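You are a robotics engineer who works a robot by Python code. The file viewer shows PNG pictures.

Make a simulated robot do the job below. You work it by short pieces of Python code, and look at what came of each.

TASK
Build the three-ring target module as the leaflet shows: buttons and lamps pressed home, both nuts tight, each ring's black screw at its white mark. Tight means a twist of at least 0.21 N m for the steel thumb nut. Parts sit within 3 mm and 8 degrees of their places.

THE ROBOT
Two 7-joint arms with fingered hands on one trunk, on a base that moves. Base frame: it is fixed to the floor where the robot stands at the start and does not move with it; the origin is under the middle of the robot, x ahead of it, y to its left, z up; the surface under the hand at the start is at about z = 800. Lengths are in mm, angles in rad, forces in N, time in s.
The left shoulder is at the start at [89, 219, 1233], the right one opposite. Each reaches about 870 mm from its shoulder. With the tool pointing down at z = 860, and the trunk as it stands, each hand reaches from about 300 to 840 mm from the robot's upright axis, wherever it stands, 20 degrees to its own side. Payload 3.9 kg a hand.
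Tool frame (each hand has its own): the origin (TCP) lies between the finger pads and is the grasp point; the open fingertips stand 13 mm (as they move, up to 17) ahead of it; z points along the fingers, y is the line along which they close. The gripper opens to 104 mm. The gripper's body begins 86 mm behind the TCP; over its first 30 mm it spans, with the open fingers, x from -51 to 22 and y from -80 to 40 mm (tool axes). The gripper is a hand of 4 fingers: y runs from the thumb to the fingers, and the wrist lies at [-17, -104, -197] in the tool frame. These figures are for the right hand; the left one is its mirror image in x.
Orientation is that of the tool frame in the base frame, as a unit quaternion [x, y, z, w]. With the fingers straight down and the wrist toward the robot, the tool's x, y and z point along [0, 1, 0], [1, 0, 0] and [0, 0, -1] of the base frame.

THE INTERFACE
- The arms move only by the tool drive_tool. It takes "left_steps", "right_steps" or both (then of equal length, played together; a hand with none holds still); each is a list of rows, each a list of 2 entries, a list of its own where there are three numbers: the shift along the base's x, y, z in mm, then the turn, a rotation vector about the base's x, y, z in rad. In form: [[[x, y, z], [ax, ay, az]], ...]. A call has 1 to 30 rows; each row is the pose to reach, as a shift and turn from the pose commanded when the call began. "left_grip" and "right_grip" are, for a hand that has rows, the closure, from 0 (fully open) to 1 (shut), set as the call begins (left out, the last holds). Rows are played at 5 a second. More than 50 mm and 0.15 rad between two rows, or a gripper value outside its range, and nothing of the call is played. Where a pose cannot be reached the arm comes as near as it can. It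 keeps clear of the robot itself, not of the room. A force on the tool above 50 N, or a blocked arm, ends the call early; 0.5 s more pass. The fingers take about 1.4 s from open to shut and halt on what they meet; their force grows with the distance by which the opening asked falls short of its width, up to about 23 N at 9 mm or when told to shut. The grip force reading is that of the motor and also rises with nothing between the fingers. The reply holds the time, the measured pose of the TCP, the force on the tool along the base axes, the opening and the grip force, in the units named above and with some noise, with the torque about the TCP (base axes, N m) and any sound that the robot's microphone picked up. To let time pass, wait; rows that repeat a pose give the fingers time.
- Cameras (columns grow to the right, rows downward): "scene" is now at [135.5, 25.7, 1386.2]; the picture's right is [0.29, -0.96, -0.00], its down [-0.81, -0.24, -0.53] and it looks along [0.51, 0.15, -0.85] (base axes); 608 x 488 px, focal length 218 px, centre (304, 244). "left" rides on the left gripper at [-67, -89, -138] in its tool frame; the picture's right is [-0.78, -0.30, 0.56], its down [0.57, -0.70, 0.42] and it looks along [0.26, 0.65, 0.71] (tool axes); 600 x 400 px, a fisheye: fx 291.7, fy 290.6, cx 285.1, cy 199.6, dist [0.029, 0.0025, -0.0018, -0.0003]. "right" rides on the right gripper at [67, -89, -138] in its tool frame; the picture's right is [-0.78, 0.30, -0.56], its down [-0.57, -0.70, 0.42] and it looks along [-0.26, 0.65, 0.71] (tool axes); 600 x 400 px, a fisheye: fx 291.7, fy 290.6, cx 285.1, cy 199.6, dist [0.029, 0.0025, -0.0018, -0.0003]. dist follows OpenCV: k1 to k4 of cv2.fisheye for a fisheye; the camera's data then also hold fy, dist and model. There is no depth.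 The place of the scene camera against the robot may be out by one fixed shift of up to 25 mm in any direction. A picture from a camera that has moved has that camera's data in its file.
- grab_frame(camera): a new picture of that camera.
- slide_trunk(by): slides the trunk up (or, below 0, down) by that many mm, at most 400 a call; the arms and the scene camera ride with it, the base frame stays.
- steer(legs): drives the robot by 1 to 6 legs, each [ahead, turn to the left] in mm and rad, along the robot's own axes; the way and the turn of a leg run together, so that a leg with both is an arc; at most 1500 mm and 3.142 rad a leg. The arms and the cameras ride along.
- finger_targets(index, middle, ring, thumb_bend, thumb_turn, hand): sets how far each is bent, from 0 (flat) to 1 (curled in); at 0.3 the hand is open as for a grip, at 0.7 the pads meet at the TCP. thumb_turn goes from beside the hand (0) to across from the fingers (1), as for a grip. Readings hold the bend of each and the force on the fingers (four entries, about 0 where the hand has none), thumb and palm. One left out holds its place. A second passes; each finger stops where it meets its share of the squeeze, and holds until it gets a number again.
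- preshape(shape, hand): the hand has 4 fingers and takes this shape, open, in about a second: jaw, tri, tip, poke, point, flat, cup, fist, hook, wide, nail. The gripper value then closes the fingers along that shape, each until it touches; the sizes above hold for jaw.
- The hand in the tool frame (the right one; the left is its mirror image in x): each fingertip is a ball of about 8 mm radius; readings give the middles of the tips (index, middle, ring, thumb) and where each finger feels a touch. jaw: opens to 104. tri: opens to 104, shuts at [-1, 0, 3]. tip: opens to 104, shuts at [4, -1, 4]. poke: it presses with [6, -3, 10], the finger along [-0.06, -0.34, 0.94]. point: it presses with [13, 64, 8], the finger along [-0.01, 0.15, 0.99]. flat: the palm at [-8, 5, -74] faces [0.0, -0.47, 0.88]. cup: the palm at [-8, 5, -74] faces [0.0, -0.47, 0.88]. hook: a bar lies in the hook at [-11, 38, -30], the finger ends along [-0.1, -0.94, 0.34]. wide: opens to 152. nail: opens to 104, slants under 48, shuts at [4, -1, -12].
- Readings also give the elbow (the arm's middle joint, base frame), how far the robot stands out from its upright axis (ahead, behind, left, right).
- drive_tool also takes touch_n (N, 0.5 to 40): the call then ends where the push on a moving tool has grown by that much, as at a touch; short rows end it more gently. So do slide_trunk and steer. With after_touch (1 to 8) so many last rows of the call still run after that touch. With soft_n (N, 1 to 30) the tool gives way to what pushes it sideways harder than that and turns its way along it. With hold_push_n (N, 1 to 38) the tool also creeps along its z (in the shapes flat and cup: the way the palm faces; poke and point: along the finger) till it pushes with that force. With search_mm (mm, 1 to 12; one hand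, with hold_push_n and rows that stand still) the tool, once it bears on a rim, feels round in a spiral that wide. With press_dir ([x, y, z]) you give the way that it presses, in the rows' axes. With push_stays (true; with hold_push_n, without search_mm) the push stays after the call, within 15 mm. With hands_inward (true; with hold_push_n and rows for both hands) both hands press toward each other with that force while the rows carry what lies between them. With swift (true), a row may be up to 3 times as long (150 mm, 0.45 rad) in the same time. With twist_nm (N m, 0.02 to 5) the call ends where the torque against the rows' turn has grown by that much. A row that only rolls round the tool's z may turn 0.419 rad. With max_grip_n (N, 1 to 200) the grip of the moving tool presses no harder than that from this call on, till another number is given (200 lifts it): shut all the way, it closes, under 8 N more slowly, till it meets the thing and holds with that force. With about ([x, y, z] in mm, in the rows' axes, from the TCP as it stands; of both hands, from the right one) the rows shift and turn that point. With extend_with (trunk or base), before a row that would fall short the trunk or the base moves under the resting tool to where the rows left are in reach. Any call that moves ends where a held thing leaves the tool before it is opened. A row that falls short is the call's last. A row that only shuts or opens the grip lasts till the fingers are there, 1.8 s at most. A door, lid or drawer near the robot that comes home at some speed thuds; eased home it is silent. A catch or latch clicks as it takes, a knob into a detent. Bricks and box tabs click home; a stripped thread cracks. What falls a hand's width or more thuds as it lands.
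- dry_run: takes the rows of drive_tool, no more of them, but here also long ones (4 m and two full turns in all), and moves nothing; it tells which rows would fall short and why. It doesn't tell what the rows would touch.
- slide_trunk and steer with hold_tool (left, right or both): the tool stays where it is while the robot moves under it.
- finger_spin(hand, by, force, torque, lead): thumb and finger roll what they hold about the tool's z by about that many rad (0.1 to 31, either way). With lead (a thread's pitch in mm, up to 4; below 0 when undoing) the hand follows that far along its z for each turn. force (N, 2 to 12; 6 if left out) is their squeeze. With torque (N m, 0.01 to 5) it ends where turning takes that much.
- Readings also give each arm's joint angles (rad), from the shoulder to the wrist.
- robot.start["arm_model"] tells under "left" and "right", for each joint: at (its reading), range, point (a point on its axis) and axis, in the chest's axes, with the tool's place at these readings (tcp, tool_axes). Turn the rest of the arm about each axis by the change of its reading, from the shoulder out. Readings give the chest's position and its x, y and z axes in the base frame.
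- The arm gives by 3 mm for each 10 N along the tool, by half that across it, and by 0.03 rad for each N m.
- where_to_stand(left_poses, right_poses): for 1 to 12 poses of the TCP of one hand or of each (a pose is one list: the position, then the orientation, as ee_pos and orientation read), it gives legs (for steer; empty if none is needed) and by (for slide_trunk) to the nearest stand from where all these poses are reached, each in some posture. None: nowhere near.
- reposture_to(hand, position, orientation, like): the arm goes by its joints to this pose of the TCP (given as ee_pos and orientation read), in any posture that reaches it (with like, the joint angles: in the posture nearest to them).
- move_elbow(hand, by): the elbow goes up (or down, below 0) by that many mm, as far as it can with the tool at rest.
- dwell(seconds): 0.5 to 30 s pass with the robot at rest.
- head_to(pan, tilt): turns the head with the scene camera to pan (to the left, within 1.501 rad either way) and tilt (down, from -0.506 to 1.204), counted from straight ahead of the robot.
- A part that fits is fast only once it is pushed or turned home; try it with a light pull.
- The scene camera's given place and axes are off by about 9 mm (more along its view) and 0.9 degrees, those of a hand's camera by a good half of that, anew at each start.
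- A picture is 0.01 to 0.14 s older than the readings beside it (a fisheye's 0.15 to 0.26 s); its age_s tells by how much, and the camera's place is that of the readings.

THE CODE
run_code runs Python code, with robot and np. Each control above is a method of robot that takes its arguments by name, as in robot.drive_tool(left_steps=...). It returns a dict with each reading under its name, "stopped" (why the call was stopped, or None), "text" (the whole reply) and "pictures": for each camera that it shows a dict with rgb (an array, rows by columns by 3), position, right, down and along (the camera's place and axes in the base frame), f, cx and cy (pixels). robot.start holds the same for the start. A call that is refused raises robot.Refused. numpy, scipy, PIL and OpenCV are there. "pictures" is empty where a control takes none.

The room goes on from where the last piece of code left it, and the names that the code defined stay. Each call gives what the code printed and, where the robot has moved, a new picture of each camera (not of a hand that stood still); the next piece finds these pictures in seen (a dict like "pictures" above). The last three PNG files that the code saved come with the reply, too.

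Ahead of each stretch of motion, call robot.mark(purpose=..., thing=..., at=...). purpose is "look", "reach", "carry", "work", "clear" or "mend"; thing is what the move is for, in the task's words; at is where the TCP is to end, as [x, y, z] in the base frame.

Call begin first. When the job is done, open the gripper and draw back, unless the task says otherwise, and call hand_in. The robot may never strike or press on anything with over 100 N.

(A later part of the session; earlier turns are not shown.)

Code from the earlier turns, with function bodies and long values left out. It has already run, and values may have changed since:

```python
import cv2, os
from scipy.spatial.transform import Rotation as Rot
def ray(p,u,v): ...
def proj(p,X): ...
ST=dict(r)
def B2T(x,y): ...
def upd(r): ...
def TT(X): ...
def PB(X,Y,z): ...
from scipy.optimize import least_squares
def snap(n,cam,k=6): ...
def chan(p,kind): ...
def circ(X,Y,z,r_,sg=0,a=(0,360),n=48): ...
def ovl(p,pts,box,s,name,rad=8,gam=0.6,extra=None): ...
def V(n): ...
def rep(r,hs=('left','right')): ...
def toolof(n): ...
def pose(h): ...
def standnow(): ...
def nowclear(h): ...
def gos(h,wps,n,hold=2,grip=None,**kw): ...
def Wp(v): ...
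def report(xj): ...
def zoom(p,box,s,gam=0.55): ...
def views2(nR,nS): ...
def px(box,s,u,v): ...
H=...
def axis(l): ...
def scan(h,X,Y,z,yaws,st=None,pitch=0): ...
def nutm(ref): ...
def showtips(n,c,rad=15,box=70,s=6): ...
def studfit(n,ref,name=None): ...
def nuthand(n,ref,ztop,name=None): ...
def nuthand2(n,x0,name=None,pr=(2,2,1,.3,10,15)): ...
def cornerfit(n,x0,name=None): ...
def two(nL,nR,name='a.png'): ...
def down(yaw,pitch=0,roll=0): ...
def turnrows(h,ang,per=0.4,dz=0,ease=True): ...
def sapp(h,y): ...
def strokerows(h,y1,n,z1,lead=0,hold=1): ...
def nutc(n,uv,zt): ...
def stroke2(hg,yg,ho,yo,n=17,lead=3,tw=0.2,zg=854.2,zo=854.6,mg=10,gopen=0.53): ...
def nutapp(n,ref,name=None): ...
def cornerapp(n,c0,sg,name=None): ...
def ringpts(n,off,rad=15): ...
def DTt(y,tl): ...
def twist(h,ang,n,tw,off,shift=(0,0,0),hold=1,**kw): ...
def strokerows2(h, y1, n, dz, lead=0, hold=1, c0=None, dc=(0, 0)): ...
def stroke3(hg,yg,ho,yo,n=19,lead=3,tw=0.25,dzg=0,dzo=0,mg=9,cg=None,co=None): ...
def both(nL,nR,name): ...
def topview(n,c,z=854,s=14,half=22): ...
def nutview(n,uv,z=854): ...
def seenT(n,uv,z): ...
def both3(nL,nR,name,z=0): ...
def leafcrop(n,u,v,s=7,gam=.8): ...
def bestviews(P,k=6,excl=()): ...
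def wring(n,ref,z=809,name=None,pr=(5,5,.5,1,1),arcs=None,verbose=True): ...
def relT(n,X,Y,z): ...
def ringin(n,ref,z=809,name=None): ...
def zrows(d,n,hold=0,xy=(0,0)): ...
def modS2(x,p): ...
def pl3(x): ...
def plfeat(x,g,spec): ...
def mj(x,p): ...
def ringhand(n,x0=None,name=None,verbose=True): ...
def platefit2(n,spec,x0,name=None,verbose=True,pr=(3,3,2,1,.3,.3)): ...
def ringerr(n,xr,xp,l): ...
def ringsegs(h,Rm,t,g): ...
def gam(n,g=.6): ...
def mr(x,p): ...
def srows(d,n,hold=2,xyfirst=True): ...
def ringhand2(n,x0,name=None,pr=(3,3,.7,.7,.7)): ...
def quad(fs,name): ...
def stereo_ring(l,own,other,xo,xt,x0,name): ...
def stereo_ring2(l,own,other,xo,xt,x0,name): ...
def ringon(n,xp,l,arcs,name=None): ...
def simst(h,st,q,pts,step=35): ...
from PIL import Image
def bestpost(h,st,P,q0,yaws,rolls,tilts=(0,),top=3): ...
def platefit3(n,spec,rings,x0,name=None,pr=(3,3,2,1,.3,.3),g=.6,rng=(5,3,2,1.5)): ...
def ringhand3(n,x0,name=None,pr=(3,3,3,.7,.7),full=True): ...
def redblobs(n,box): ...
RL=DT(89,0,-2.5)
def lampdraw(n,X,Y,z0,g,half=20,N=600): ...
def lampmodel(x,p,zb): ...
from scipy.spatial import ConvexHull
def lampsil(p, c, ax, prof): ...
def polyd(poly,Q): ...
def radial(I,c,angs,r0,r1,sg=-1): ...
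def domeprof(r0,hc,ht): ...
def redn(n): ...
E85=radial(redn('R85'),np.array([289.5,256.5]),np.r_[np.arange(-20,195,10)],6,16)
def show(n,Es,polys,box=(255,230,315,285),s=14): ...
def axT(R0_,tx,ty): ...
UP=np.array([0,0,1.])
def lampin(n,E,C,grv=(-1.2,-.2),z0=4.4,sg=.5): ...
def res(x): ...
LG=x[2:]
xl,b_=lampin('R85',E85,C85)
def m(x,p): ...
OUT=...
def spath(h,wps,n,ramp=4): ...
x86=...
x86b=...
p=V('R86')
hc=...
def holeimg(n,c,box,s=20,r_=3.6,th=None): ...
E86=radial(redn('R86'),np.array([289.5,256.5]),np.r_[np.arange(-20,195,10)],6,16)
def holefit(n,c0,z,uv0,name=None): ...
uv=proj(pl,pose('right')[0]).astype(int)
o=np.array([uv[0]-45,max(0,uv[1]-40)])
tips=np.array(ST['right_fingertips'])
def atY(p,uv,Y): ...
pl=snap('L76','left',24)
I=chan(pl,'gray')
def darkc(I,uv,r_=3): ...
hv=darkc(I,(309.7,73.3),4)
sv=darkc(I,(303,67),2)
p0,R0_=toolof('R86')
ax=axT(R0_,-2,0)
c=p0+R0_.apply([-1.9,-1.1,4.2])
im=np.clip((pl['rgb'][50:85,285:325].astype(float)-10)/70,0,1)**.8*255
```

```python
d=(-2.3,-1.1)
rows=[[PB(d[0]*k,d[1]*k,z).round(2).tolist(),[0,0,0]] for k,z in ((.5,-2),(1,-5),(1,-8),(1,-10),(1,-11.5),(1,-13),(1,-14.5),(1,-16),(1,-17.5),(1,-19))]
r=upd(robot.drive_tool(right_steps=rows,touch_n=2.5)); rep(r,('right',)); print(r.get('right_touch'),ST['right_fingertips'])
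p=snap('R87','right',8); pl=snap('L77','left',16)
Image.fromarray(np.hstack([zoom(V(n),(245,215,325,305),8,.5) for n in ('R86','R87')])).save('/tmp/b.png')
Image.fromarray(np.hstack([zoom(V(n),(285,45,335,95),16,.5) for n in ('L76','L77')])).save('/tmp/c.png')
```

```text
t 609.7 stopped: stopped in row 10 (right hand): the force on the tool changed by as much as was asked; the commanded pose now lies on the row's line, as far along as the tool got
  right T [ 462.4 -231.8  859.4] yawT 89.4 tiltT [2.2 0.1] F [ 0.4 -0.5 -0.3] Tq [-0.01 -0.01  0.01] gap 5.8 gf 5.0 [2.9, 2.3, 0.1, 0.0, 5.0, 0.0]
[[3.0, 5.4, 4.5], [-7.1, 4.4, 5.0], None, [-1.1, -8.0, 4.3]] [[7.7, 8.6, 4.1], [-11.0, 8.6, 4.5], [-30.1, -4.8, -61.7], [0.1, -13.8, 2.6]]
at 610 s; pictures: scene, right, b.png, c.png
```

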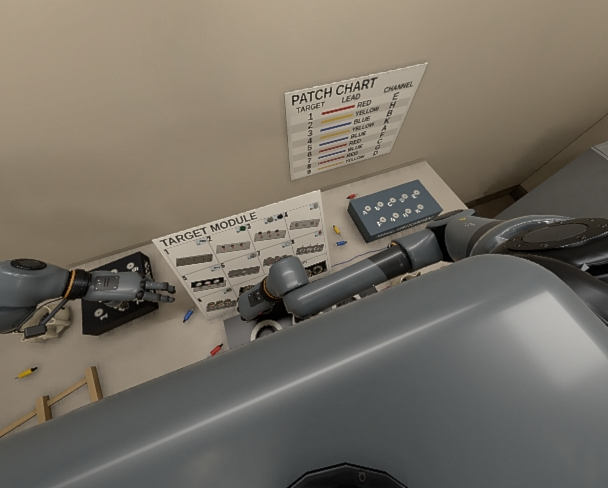

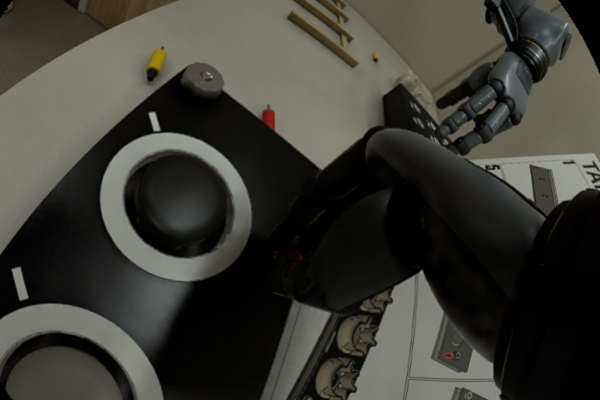

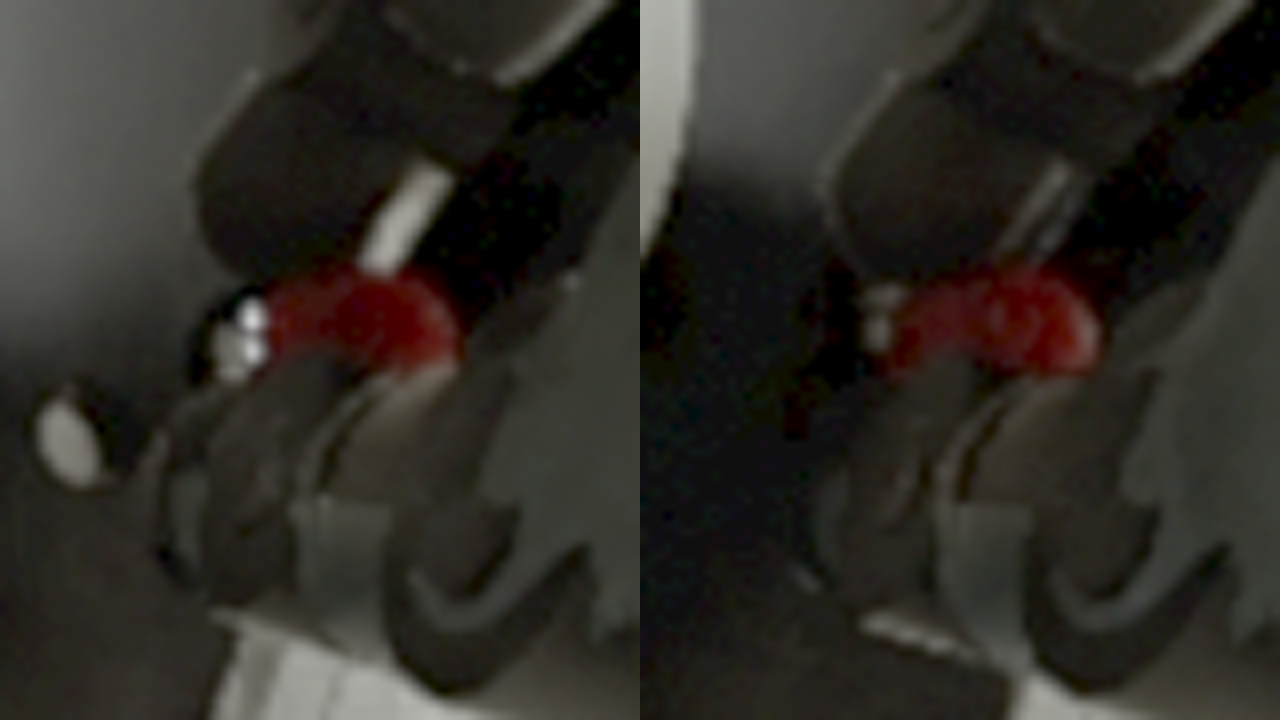

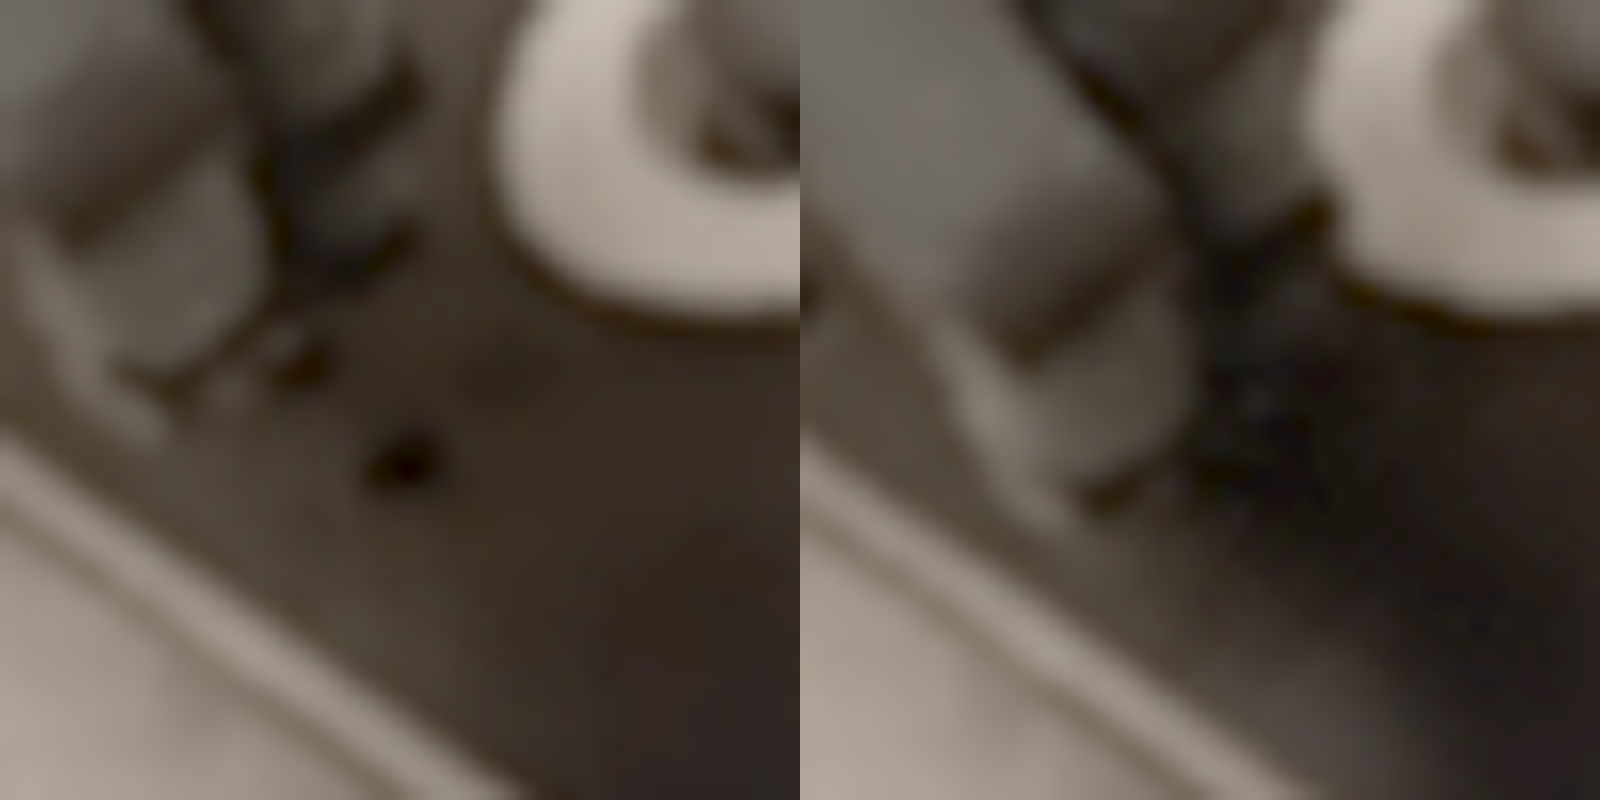

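```python
SP=[('m',0),('m',125),('f',170,30)]; RG=[(125,(0,355),(100,300)),(0,(20,150),(40,150))]
x86=platefit3('R86',SP,RG,[397,-357.8,836,1.1,0.6,-.2]); x87=platefit3('R87',SP,RG,x86)
for z in (837.5,838.8,840):
    hx=holefit('R86',(466,-231),z,(253.1,269.8))
    Rm,t=pl3(x86); loc=Rm.inv().apply(PB(hx[0],hx[1],z)-t); Rm,t=pl3(x87); h87=t+Rm.apply(loc); p0,R0_=toolof('R87')
    print('  in plate',loc.round(2),'hole in tool now',R0_.inv().apply(h87-p0).round(2))
E87=radial(redn('R87'),np.array([289.5,256.5]),np.r_[np.arange(-20,195,10)],6,16)
print((E87-E85).round(1).T)
print('stub end in tool',(np.array([-1.9,-1.1,4.2])+16*np.array([np.tan(np.radians(2)),0,1])).round(2))
```

```text
fit [ 397.2  -357.84  835.36    1.08    0.71   -0.34] n [179] med 0.22
fit [ 397.07 -357.81  837.16    0.9     0.66   -0.33] n [176] med 0.22
R86 z 837.5 hole [ 465.5  -232.24    4.16    4.74] 0.07
  in plate [ 70.65 124.31   0.19] hole in tool now [-2.57 -0.39 20.37]
R86 z 838.8 hole [ 464.95 -232.9     4.13    4.7 ] 0.07
  in plate [ 70.1  123.67   1.5 ] hole in tool now [-2.08 -1.06 19.05]
R86 z 840 hole [ 481.38 -198.24   38.63    4.  ] 2.62
  in plate [ 87.18 158.02   2.17] hole in tool now [-18.23  33.75  18.56]
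[[ 0.2  0.2 -0.4 -1.  -0.6 -0.8 -0.6 -1.  -0.8 -0.2 -0.1  0.   0.7  1.   1.4  1.3  1.3  1.5  0.8 -0.7  1.1 -3.2]
 [ 0.1  0.   0.   0.2  0.2  0.4  0.5  1.1  1.4  0.6  0.4  1.9  4.2  2.6  2.4  1.5  1.1  0.9  0.3 -0.1  0.   0.6]]
stub end in tool [-1.34 -1.1  20.2 ]
at 610 s; pictures: none, as the robot has not moved
```

```python
robot.mark(purpose='work',thing='red lamp',at=PB(463,-232,851).tolist())
rows=[[PB(0.7,0,z).round(2).tolist(),[0,0,0]] for z in (0,-1,-2,-3,-4,-5,-6,-7)]
r=upd(robot.drive_tool(right_steps=rows,touch_n=4,max_grip_n=9)); rep(r,('right',)); print(r.get('right_touch'),ST['right_fingertips'])
p=snap('R88','right',8)
Image.fromarray(np.hstack([zoom(V(n),(245,215,325,305),8,.5) for n in ('R87','R88')])).save('/tmp/b.png')
```

```text
t 611.8 stopped: stopped in row 8 (right hand): the force on the tool changed by as much as was asked; the commanded pose now lies on the row's line, as far along as the tool got
  right T [ 463.2 -231.3  854.2] yawT 89.4 tiltT [2.2 0.1] F [ 0.1 -0.2  1.4] Tq [-0.04  0.04  0.01] gap 3.4 gf 8.9 [4.8, 4.1, 0.0, 0.1, 8.1, 0.0]
  >> heard: snap
[[2.7, 4.6, 5.3], [-6.8, 5.8, 6.0], None, [-0.8, -6.8, 5.1]] [[7.0, 9.7, 4.6], [-11.8, 8.6, 4.6], [-29.8, -3.9, -64.1], [-1.2, -11.5, 3.6]]
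at 612 s; pictures: scene, right, b.png
```

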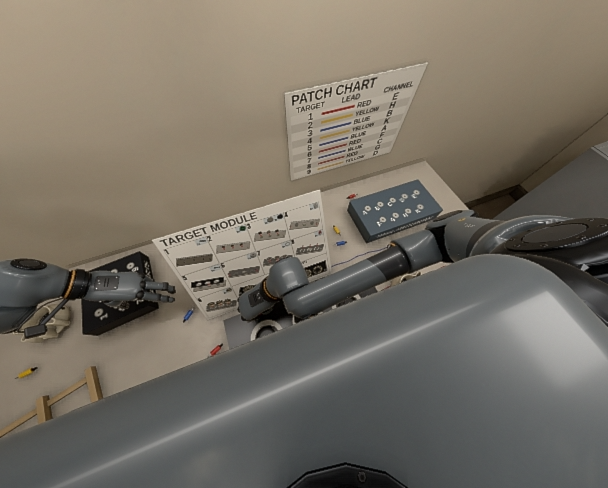

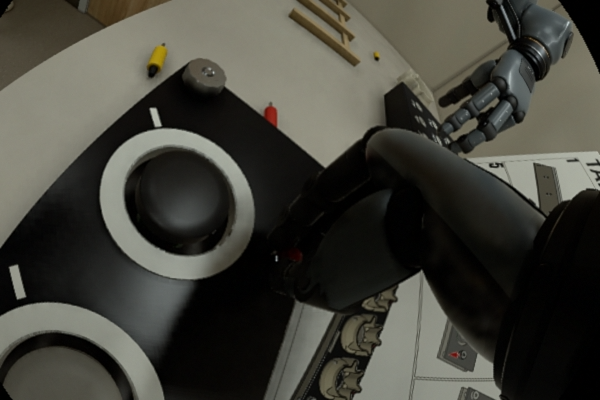

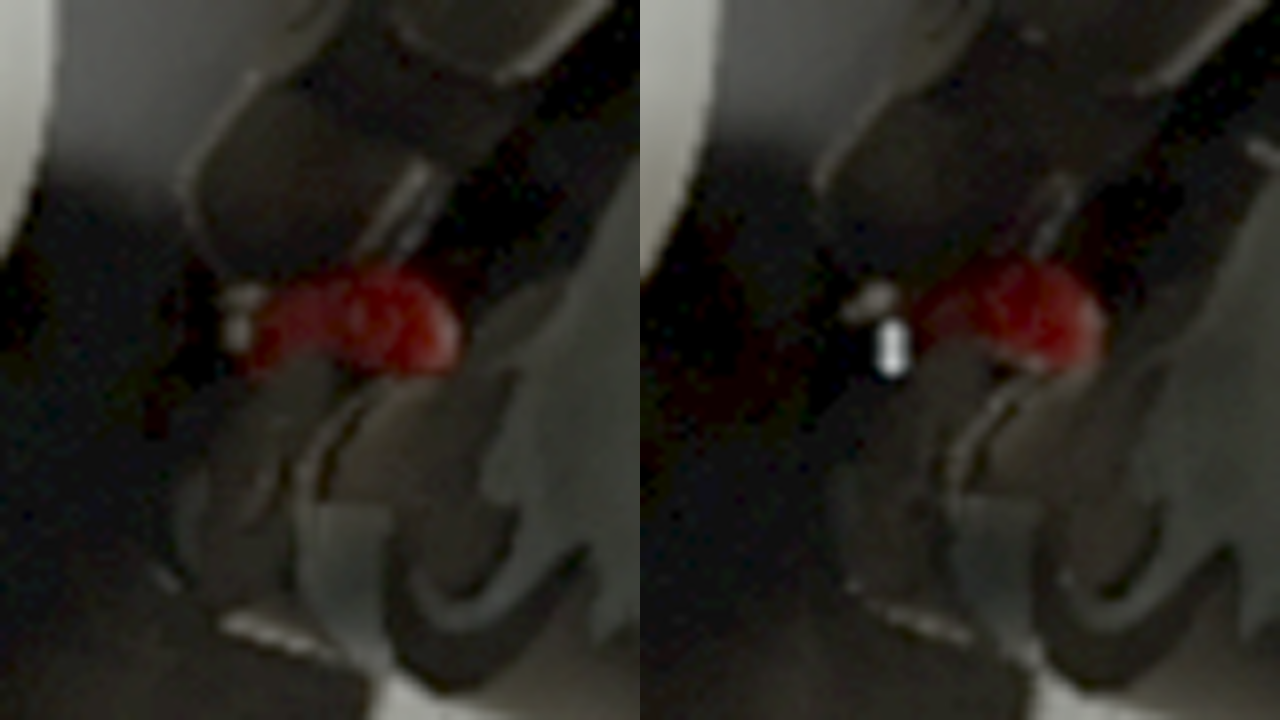

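```python
r=upd(robot.drive_tool(right_steps=[[[0,0,z],[0,0,0]] for z in (-1,-2,-2)])); rep(r,('right',)); print(r.get('right_mean force'),r.get('right_touch'))
r=upd(robot.drive_tool(right_steps=[[[0,0,z],[0,0,0]] for z in (2,3.6,3.6,3.6)])); rep(r,('right',)); print(r.get('right_mean force'),r.get('right_touch'))
```

```text
t 612.4 stopped: None
  right T [ 463.  -231.3  854. ] yawT 89.5 tiltT [2.2 0.2] F [0.8 0.6 4.2] Tq [-0.05  0.05  0.  ] gap 4.2 gf 9.2 [5.8, 4.3, 0.1, 0.0, 9.1, 0.1]
None [[3.3, 5.0, 4.4], [-6.8, 5.0, 4.8], None, [0.3, -6.8, 4.8]]
t 613.3 stopped: None
  right T [ 463.5 -231.7  854.7] yawT 89.4 tiltT [2.2 0.1] F [ 0.1 -0.1 -0.1] Tq [-0.02  0.02 -0.03] gap 4.1 gf 8.7 [5.4, 2.8, 0.1, 0.0, 6.7, 0.0]
[0.16, -0.18, -0.39] [[4.2, 4.9, 6.5], [-6.7, 5.3, 7.0], None, [0.3, -6.7, 4.8]]
at 613 s; pictures: scene
```

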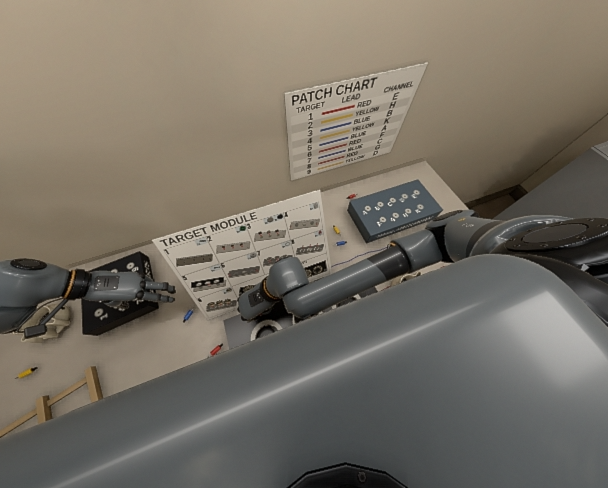

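```python
robot.mark(purpose='clear',thing='red lamp',at=PB(461,-262,882).tolist())
rows=[[[0,0,0],[0,0,0]]]*2+[[PB(0,y,z).round(2).tolist(),[0,0,0]] for y,z in ((0,4),(0,13),(-1,22),(-10,27),(-25,28),(-32,28),(-32,28))]
r=upd(robot.drive_tool(right_steps=rows,right_grip=0.76)); rep(r,('right',))
p=snap('R89','right',8); pl=snap('L78','left',12)
x89=platefit3('R89',SP,RG,x87)
Rm,t=pl3(x89); c=TT(t+Rm.apply([70.1,123.67,1.5])); print(c)
G=[(7.7,0),(7.7,8),(6.4,8),(5.6,16),(0.1,20)]
Image.fromarray(np.hstack([lampdraw('R89',*c,G,half=20,N=600),lampdraw('L78',463.5,-232.5,838.8,G,half=20,N=600)])).save('/tmp/b.png')
```

```text
t 616.4 stopped: None
  right T [ 463.9 -264.7  884.7] yawT 89.4 tiltT [2.2 0.1] F [ 0.3 -0.8  0.4] Tq [ 0.01 -0.01  0.04] gap 23.1 gf 0.0 [0.0, 0.0, 0.0, 0.0, 0.0, 0.1]
fit [ 398.35 -360.86  835.41    0.88    0.79   -0.46] n [182] med 0.11
[ 466.5 -236.2  839.2]
at 616 s; pictures: scene, right, b.png
```

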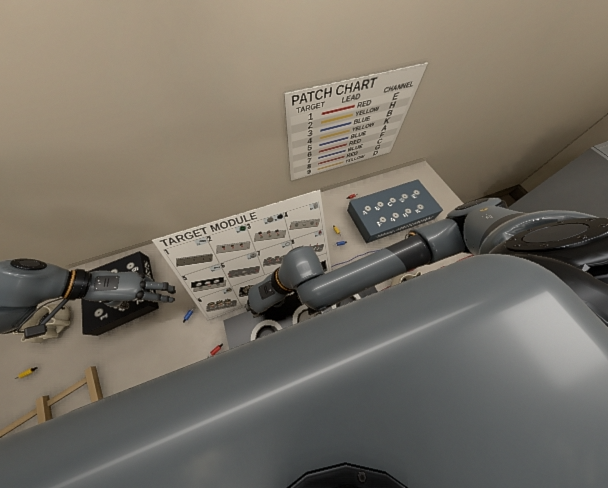

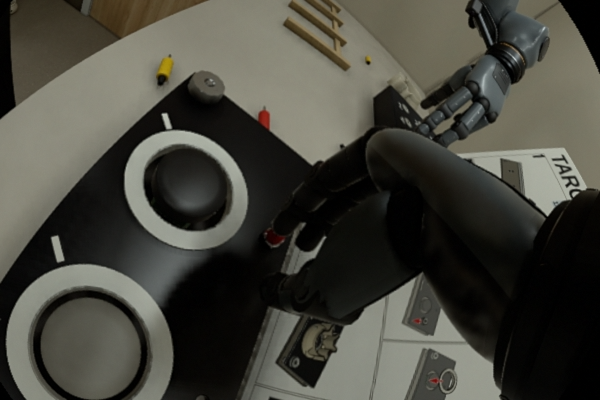

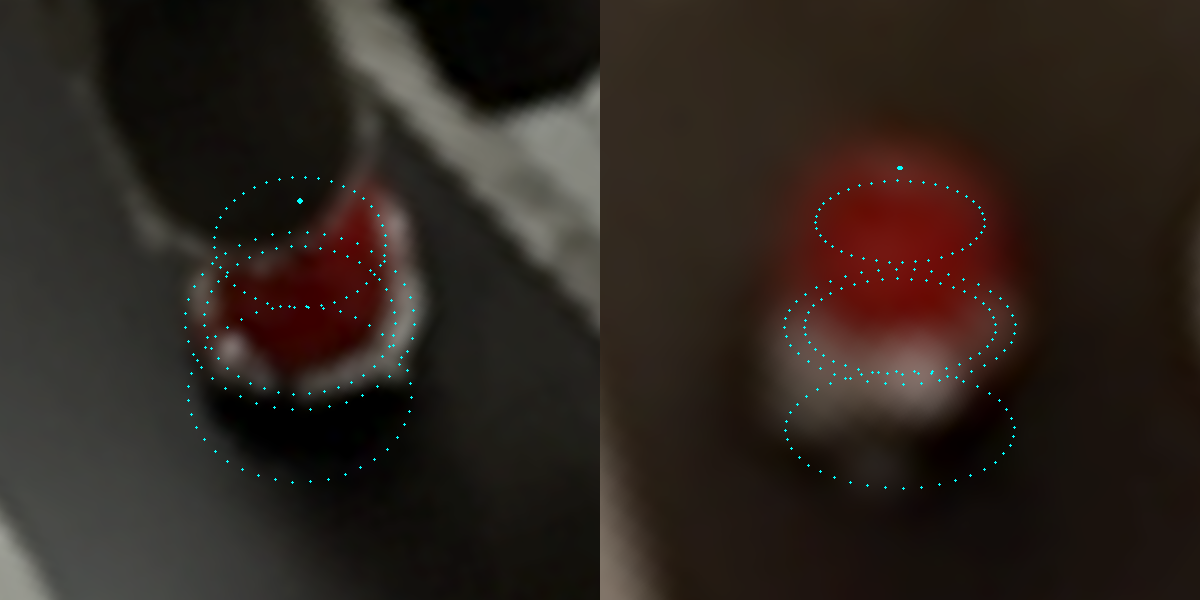

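```python
robot.mark(purpose='reach',thing='red lamp',at=PB(805,-326,830).tolist())
IN=[(PB(458,-465,884),RL),(PB(478,-560,890),RL),(PB(565,-603,900),RL),(PB(720,-603,900),RL),(PB(792,-550,888),RL),(PB(801,-480,878),RL)]
r=gos('right',IN,23,hold=0); nowclear('right')
p=snap('R90','right'); b=redblobs('R90',(280,100,350,190)); print(b,[H(p,uv,830) for uv in b])
P2=[(TT(pose('right')[0]),RL),((805,-400,866),RL),((805,-332,856),RL),((805,-326,829),RL)]
q=simst('right',standnow(),np.array(ST['right_joint angles']),P2)
```

```text
t 621.5 stopped: None
  right T [ 800.5 -478.6  878.1] yawT 88.9 tiltT [ 2.7 -0.1] F [0.3 0.8 0.3] Tq [0.01 0.02 0.01] gap 23.1 gf 0.1 [0.1, 0.1, 0.0, 0.0, 0.0, 0.0]
right [1.117, 0.799, -1.52, 1.124, 2.283, -0.81, -1.468] elbow [ 525.8 -665.5 1272.8] [('ringf/W', 26), ('wr/W', 28), ('palm/W', 28)]
[array([312.609, 125.309]), array([304.156, 147.426])] [array([ 803.8, -283.1,  830. ]), array([ 804.7, -326.6,  830. ])]
  [ 805 -400  866] True [ 1.15  0.63 -1.56  1.06  2.24 -0.74 -1.36] elbow [ 545. -619. 1263.] worst (21, 'ringf/W') end [('ringf/W', 21), ('wr/W', 22)]
  [ 805 -332  856] True [ 1.18  0.47 -1.59  0.97  2.2  -0.69 -1.27] elbow [ 555. -573. 1252.] worst (21, 'ringf/W') end [('ringf/W', 21), ('wr/W', 23)]
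  [ 805 -326  829] True [ 1.12  0.36 -1.54  0.81  2.2  -0.72 -1.35] elbow [ 549. -548. 1229.] worst (21, 'ringf/W') end [('ringf/W', 21), ('wr/W', 22)]
at 621 s; pictures: scene, right
```

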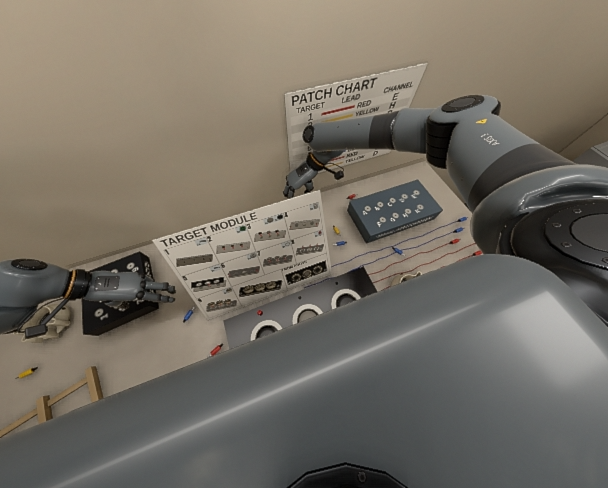

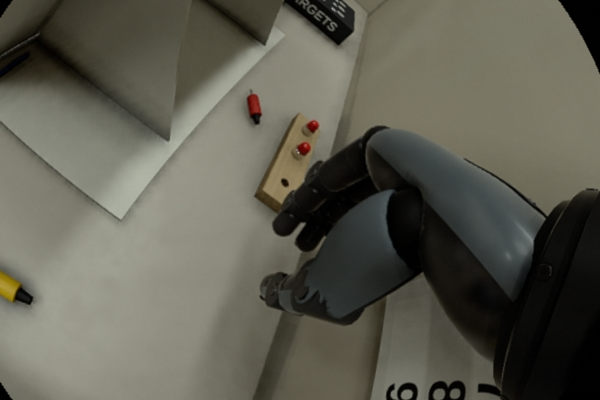

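```python
r=gos('right',[(PB(803,-400,868),RL),(PB(803.3,-336,858),RL),(PB(803.3,-328,848),RL)],9); nowclear('right')
def lampstand(n,box=(255,225,310,285),zb=817.2):
    p=V(n); p0,R0_=toolof(n); b=redblobs(n,box)[-1]; E=radial(redn(n),b,np.arange(0,360,12),5,15); c0=H(p,b,zb+13)
    def res(x): return polyd(lampsil(p,PB(x[0],x[1],zb+8),UP,domeprof(*LG[:3])),E)
    s_=least_squares(res,c0[:2],loss='cauchy',f_scale=.3); c=PB(*s_.x,zb+8); print(n,'lamp',s_.x.round(1),np.median(abs(s_.fun)).round(2),'TCP',TT(p0),'in tool',R0_.inv().apply(c-p0).round(1))
    return c,show(n,[E],[lampsil(p,c,UP,domeprof(*LG[:3]))])
p=snap('R91','right'); c,im=lampstand('R91'); Image.fromarray(im).save('/tmp/b.png')
_=lampstand('R82'); _=lampstand('R83')
```

```text
t 623.7 stopped: None
  right T [ 803.  -329.4  846.9] yawT 88.9 tiltT [ 2.4 -0. ] F [-0.2  0.6  0. ] Tq [-0.04  0.01  0.03] gap 23.1 gf 0.0 [0.1, 0.0, 0.0, 0.0, 0.0, 0.0]
right [1.154, 0.436, -1.564, 0.935, 2.183, -0.695, -1.279] elbow [ 551.9 -569.6 1241.2] [('ringf/W', 22), ('wr/W', 24), ('wr2/W', 24)]
R91 lamp [ 804.6 -325.1] 0.21 TCP [ 803.  -329.9  846.9] in tool [-0.5  4.7 21.8]
R82 lamp [ 806.8 -368. ] 0.31 TCP [ 804.9 -376.1  855. ] in tool [-0.4  8.1 29.9]
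R83 lamp [ 806.5 -369.3] 0.17 TCP [ 805.2 -371.3  829.8] in tool [-1.   2.   4.6]
at 624 s; pictures: scene, right, b.png
```

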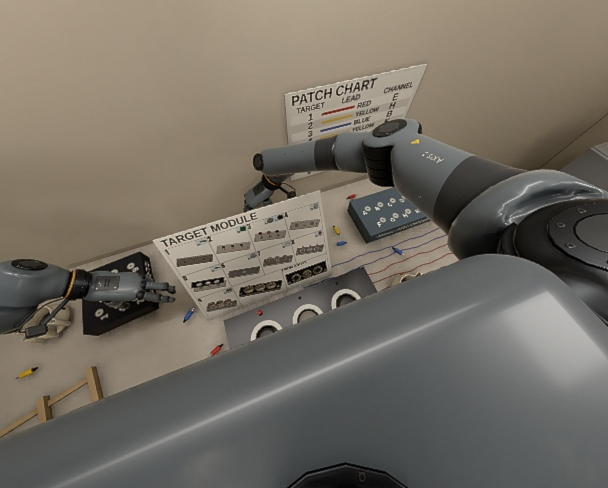

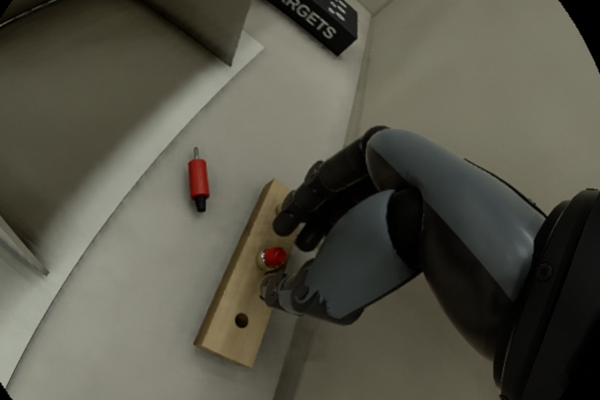

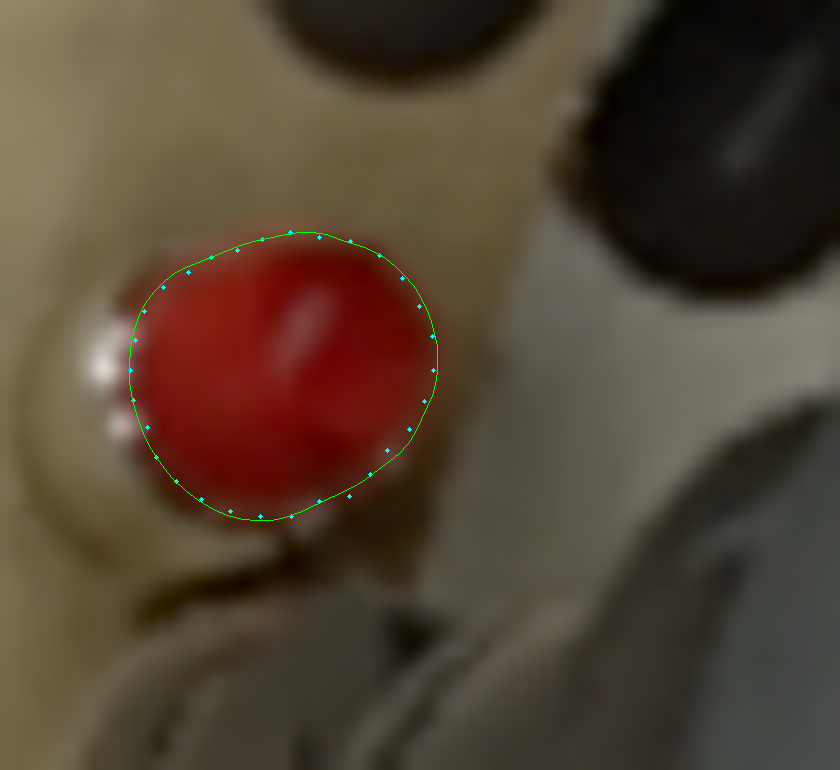

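```python
def lampdown(d,z0):
    zs=[-3,-7,-11,z0+3,z0+1.5,z0+.3,z0-.8,z0-1.8]
    rows=[[PB(d[0]*k,d[1]*k,z).round(2).tolist(),[0,0,0]] for k,z in zip((.6,1,1,1,1,1,1,1),zs)]
    r=upd(robot.drive_tool(right_steps=rows,touch_n=1.6)); rep(r,('right',)); print(r.get('right_touch'),ST['right_fingertips']); nowclear('right'); return r
r=lampdown((-0.6,3.5),-17.5)
p=snap('R92','right'); zb=toolof('R92')[0][2]-12.5; c,im=lampstand('R92',zb=zb); Image.fromarray(im).save('/tmp/b.png')
```

```text
t 625.9 stopped: stopped in row 8 (right hand): the force on the tool changed by as much as was asked; the commanded pose now lies on the row's line, as far along as the tool got
  right T [ 802.1 -325.9  830. ] yawT 88.9 tiltT [2.4 0. ] F [ 0.6  0.2 -0.2] Tq [ 0.02 -0.01  0.02] gap 24.3 gf 0.1 [0.0, 0.0, 0.1, 0.0, 0.1, 0.0]
None [[8.7, 20.0, 3.7], [-11.7, 20.6, 4.1], [-30.4, -7.1, -53.9], [-0.5, -22.0, 3.2]]
right [1.117, 0.377, -1.531, 0.843, 2.169, -0.712, -1.323] elbow [ 548.3 -554.2 1228.8] [('cam/L', 23), ('ringf/W', 23), ('fore2/L', 24)]
R92 lamp [ 804.8 -326.7] 0.15 TCP [ 802.1 -326.3  830.1] in tool [-2.5 -0.4  4.6]
at 626 s; pictures: scene, right, b.png
```

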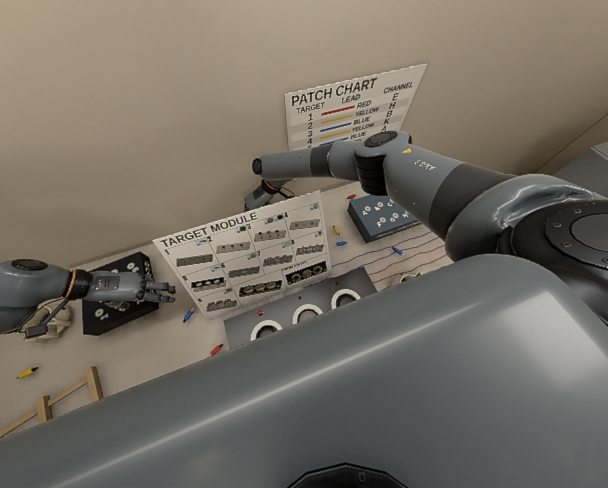

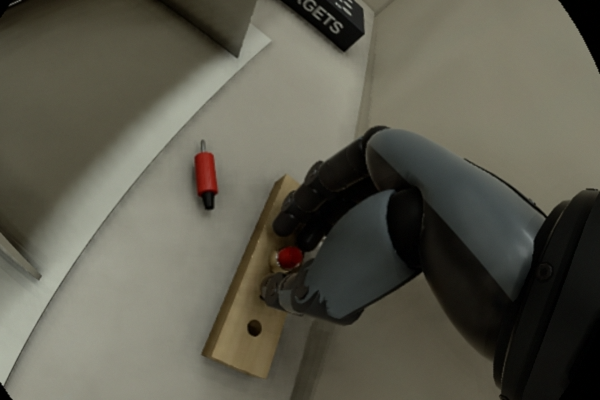

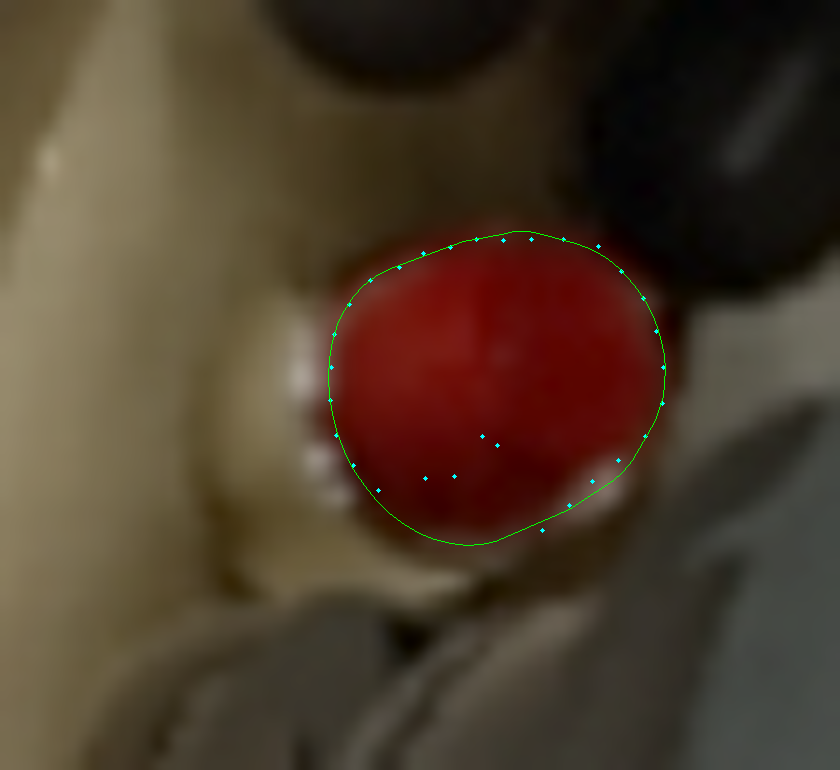

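```python
r=upd(robot.drive_tool(right_steps=[[PB(0.5,0,-0.2).tolist(),[0,0,0]]]*4,right_grip=1.0,max_grip_n=5)); rep(r,('right',)); print(r.get('right_touch'),ST['right_fingertips'],r.get('right_mean force'))
assert ST['right_finger forces'][4]>3
robot.mark(purpose='carry',thing='red lamp',at=PB(464,-357,854).tolist())
r=upd(robot.drive_tool(right_steps=srows((0,0,30),5,1))); rep(r,('right',)); print(r.get('right_touch'),ST['right_fingertips'],r.get('right_mean force'))
p=snap('R93','right',8)
E93=radial(redn('R93'),np.array([289.5,256.5]),np.r_[np.arange(-20,195,10)],6,16); C93=radial(chan(V('R93'),'gray'),np.array([280.,258.]),np.arange(130,200,8),8,15)
xl,im=lampin('R93',E93,C93,grv=(-1.7,-.7)); Image.fromarray(np.hstack([b_,im])).save('/tmp/b.png')
```

```text
t 627.9 stopped: None
  right T [ 802.8 -325.   830.3] yawT 88.9 tiltT [ 2.5 -0.1] F [0.4 0.2 2. ] Tq [-0.02 -0.   -0.03] gap 4.6 gf 5.0 [2.8, 2.4, 0.0, 0.1, 5.6, 0.1]
[[3.6, 6.6, 5.1], [-5.1, 5.7, 4.8], None, [-0.9, -5.5, 5.2]] [[8.3, 11.2, 4.1], [-11.0, 8.0, 3.5], [-30.5, -6.8, -61.9], [-1.0, -13.0, 2.8]] [-0.21, -0.37, 1.56]
t 629.2 stopped: None
  right T [ 803.5 -325.7  859.2] yawT 88.9 tiltT [ 2.5 -0.1] F [ 0.6  0.2 -0.4] Tq [-0.01  0.    0.01] gap 4.6 gf 4.7 [2.9, 2.2, 0.0, 0.1, 4.8, 0.1]
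[[2.9, 6.3, 5.3], [-6.2, 6.1, 6.1], None, [-0.9, -5.9, 4.9]] [[8.3, 11.2, 4.1], [-11.0, 8.0, 3.5], [-29.9, -5.5, -62.9], [-1.0, -13.0, 2.8]] None
R93 lamp in tool [-1.09 -0.72  4.02 -6.43  2.16] 0.19
at 629 s; pictures: scene, right, b.png
```

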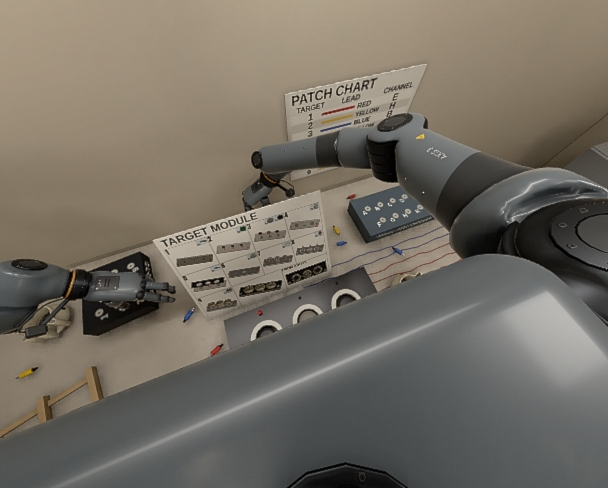

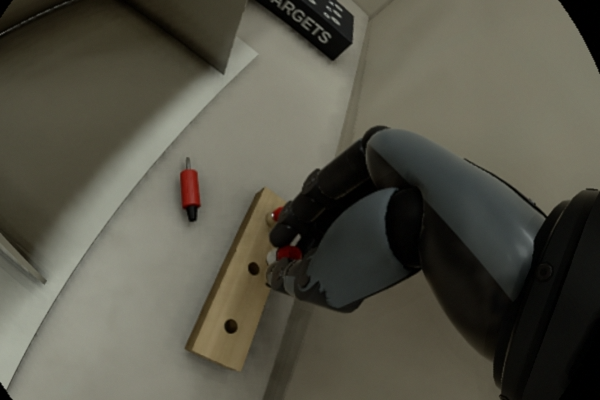

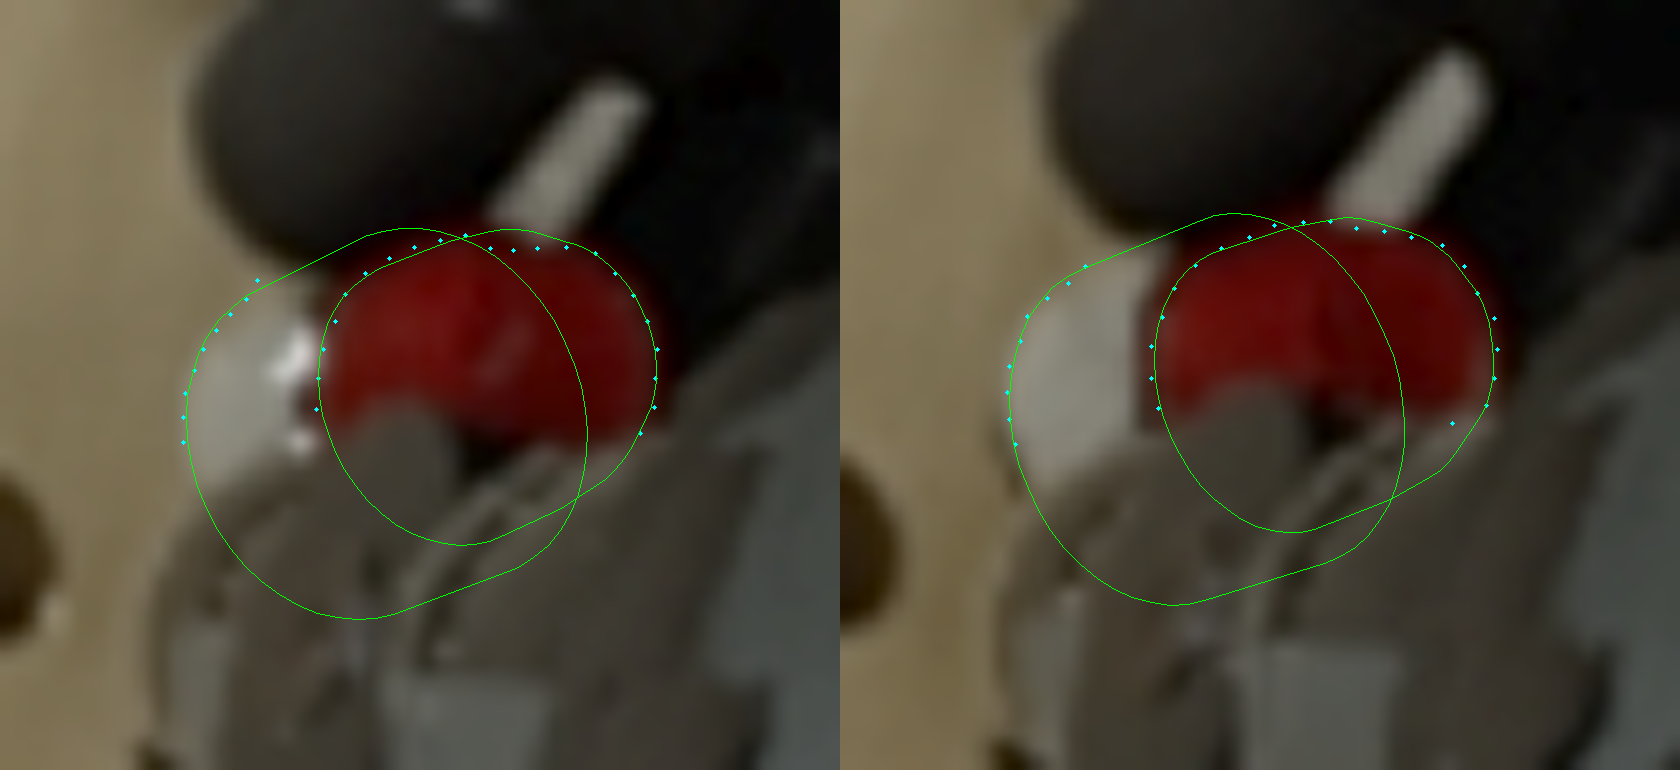

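```python
def upright(R,tx,ty):
    a=axT(R,tx,ty); w=np.cross(a,UP); return Rot.from_rotvec(w/np.linalg.norm(w)*np.arcsin(np.linalg.norm(w)))*R
def stubof(xl,L=16): return np.array([xl[0]-L*np.tan(np.radians(xl[3])),xl[1]-L*np.tan(np.radians(xl[4])),xl[2]+L])
R2=upright(RL,-5.7,1.5); sb=stubof([-1.15,-.75,4.1,-5.7,1.5]); print(sb)
tg=PB(467.2,-357.8,856)-R2.apply(sb); print(TT(tg))
wps=OUT[:5]+[(PB(460,-465,884),R2),(tg,R2)]
r=gos('right',wps,26); nowclear('right'); print(r.get('right_touch'),ST['right_fingertips'])
p=snap('R94','right',8); pl=snap('L79','left',16)
Image.fromarray(zoom(p,(215,205,335,315),8,.55)).save('/tmp/b.png')
```

```text
[ 0.447 -1.169 20.1  ]
[ 465.7 -357.1  876.1]
t 634.9 stopped: None
  right T [ 464.8 -355.7  878.5] yawT 89.3 tiltT [5.6 1.4] F [ 0.4 -0.1 -0.4] Tq [ 0.01  0.02 -0.01] gap 5.8 gf 5.1 [2.7, 2.4, 0.0, 0.0, 4.3, 0.1]
right [0.353, 1.124, -1.459, 2.327, 0.442, -0.56, -0.117] elbow [ 352.5 -768.1 1208. ] [('ringf/L', 59), ('mid/L', 61), ('thumb/L', 69)]
[[4.3, 6.8, 5.0], [-6.0, 4.7, 4.4], None, [-0.8, -6.1, 5.2]] [[8.3, 11.2, 4.1], [-10.9, 8.5, 2.4], [-29.8, -6.0, -62.2], [-0.3, -12.0, 3.2]]
at 635 s; pictures: scene, right, b.png
```

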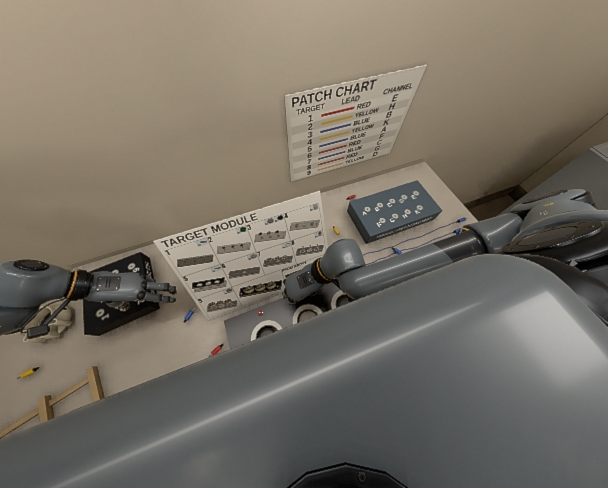

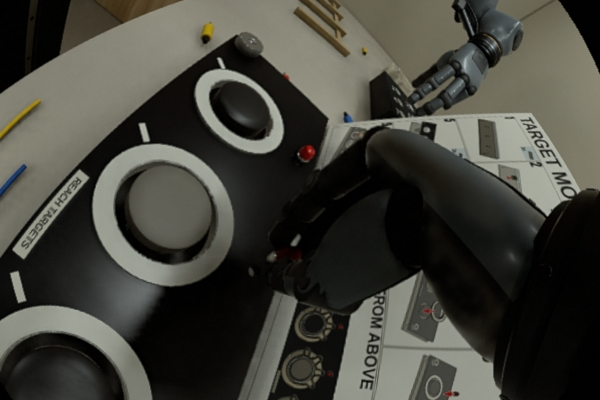

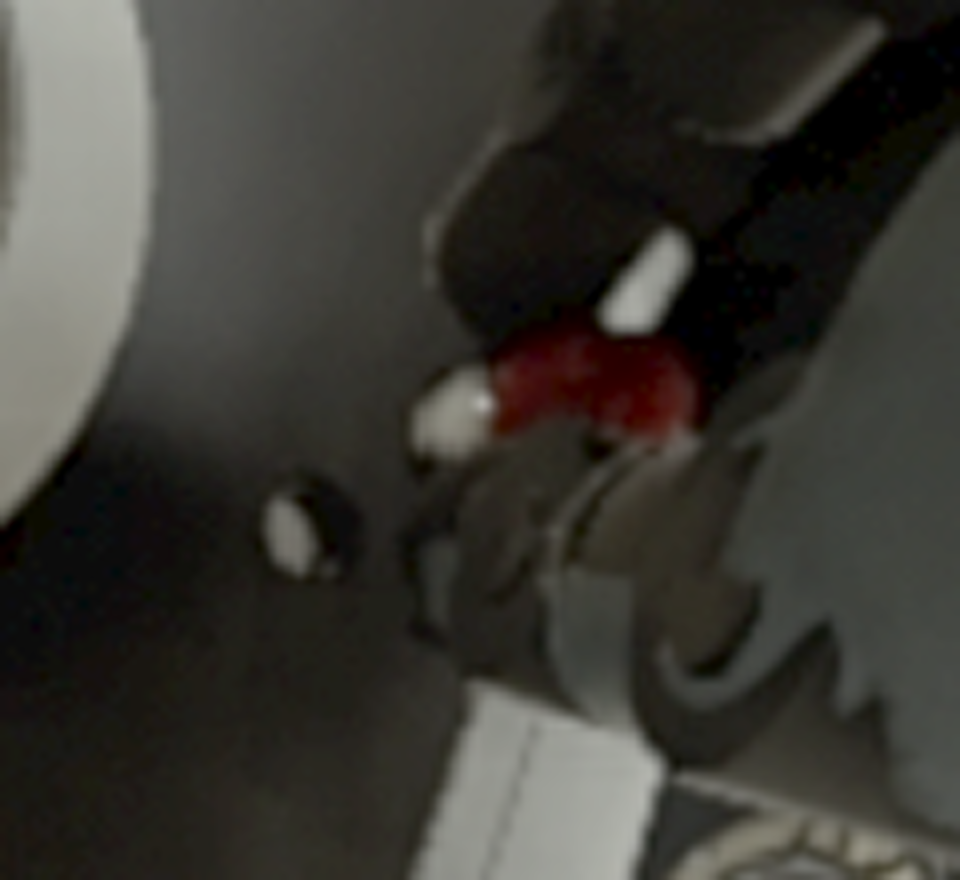

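```python
x94=platefit3('R94',[('m',0),('m',125),('m',-125),('f',120,-100)],[(0,(0,355),(100,300)),(-125,(20,150),(40,150)),(125,(0,355),None)],[397.2,-357.8,837,1.0,0.4,-.3],'/tmp/a.png')
Rm,t=pl3(x94); hm=TT(t+Rm.apply([70.1,-1.33,1.5])); print('model hole',hm)
hx=holefit('R94',hm,hm[2],(251.0,270.7),'/tmp/c.png'); _=holefit('R94',hm,838.8,(251.0,270.7))
E94=radial(redn('R94'),np.array([289.5,256.5]),np.r_[np.arange(-20,195,10)],6,16); C94=radial(chan(V('R94'),'gray'),np.array([280.,258.]),np.arange(150,200,8),8,15)
xl,im=lampin('R94',E94,C94,grv=(-1.2,-.7)); Image.fromarray(im).save('/tmp/b.png')
p0,R0_=toolof('R94'); st_=TT(p0+R0_.apply(sb)); print('TCP',TT(p0),'stub',st_,'d',np.r_[hx[:2],hm[2]]-st_)
```

```text
fit [ 396.9  -357.9   837.17    0.95    0.39   -0.08] n [253] med 0.27
model hole [ 467.  -358.1  838.8]
R94 z 838.8 hole [ 466.93 -358.15    3.72    3.77] 0.12
R94 z 838.8 hole [ 466.93 -358.15    3.72    3.77] 0.12
R94 lamp in tool [-1.22 -0.91  4.67 -3.63 -3.82] 0.48
TCP [ 464.9 -356.2  878. ] stub [ 466.4 -356.8  857.9] d [  0.533  -1.351 -19.1  ]
at 635 s; pictures: a.png, c.png, b.png
```

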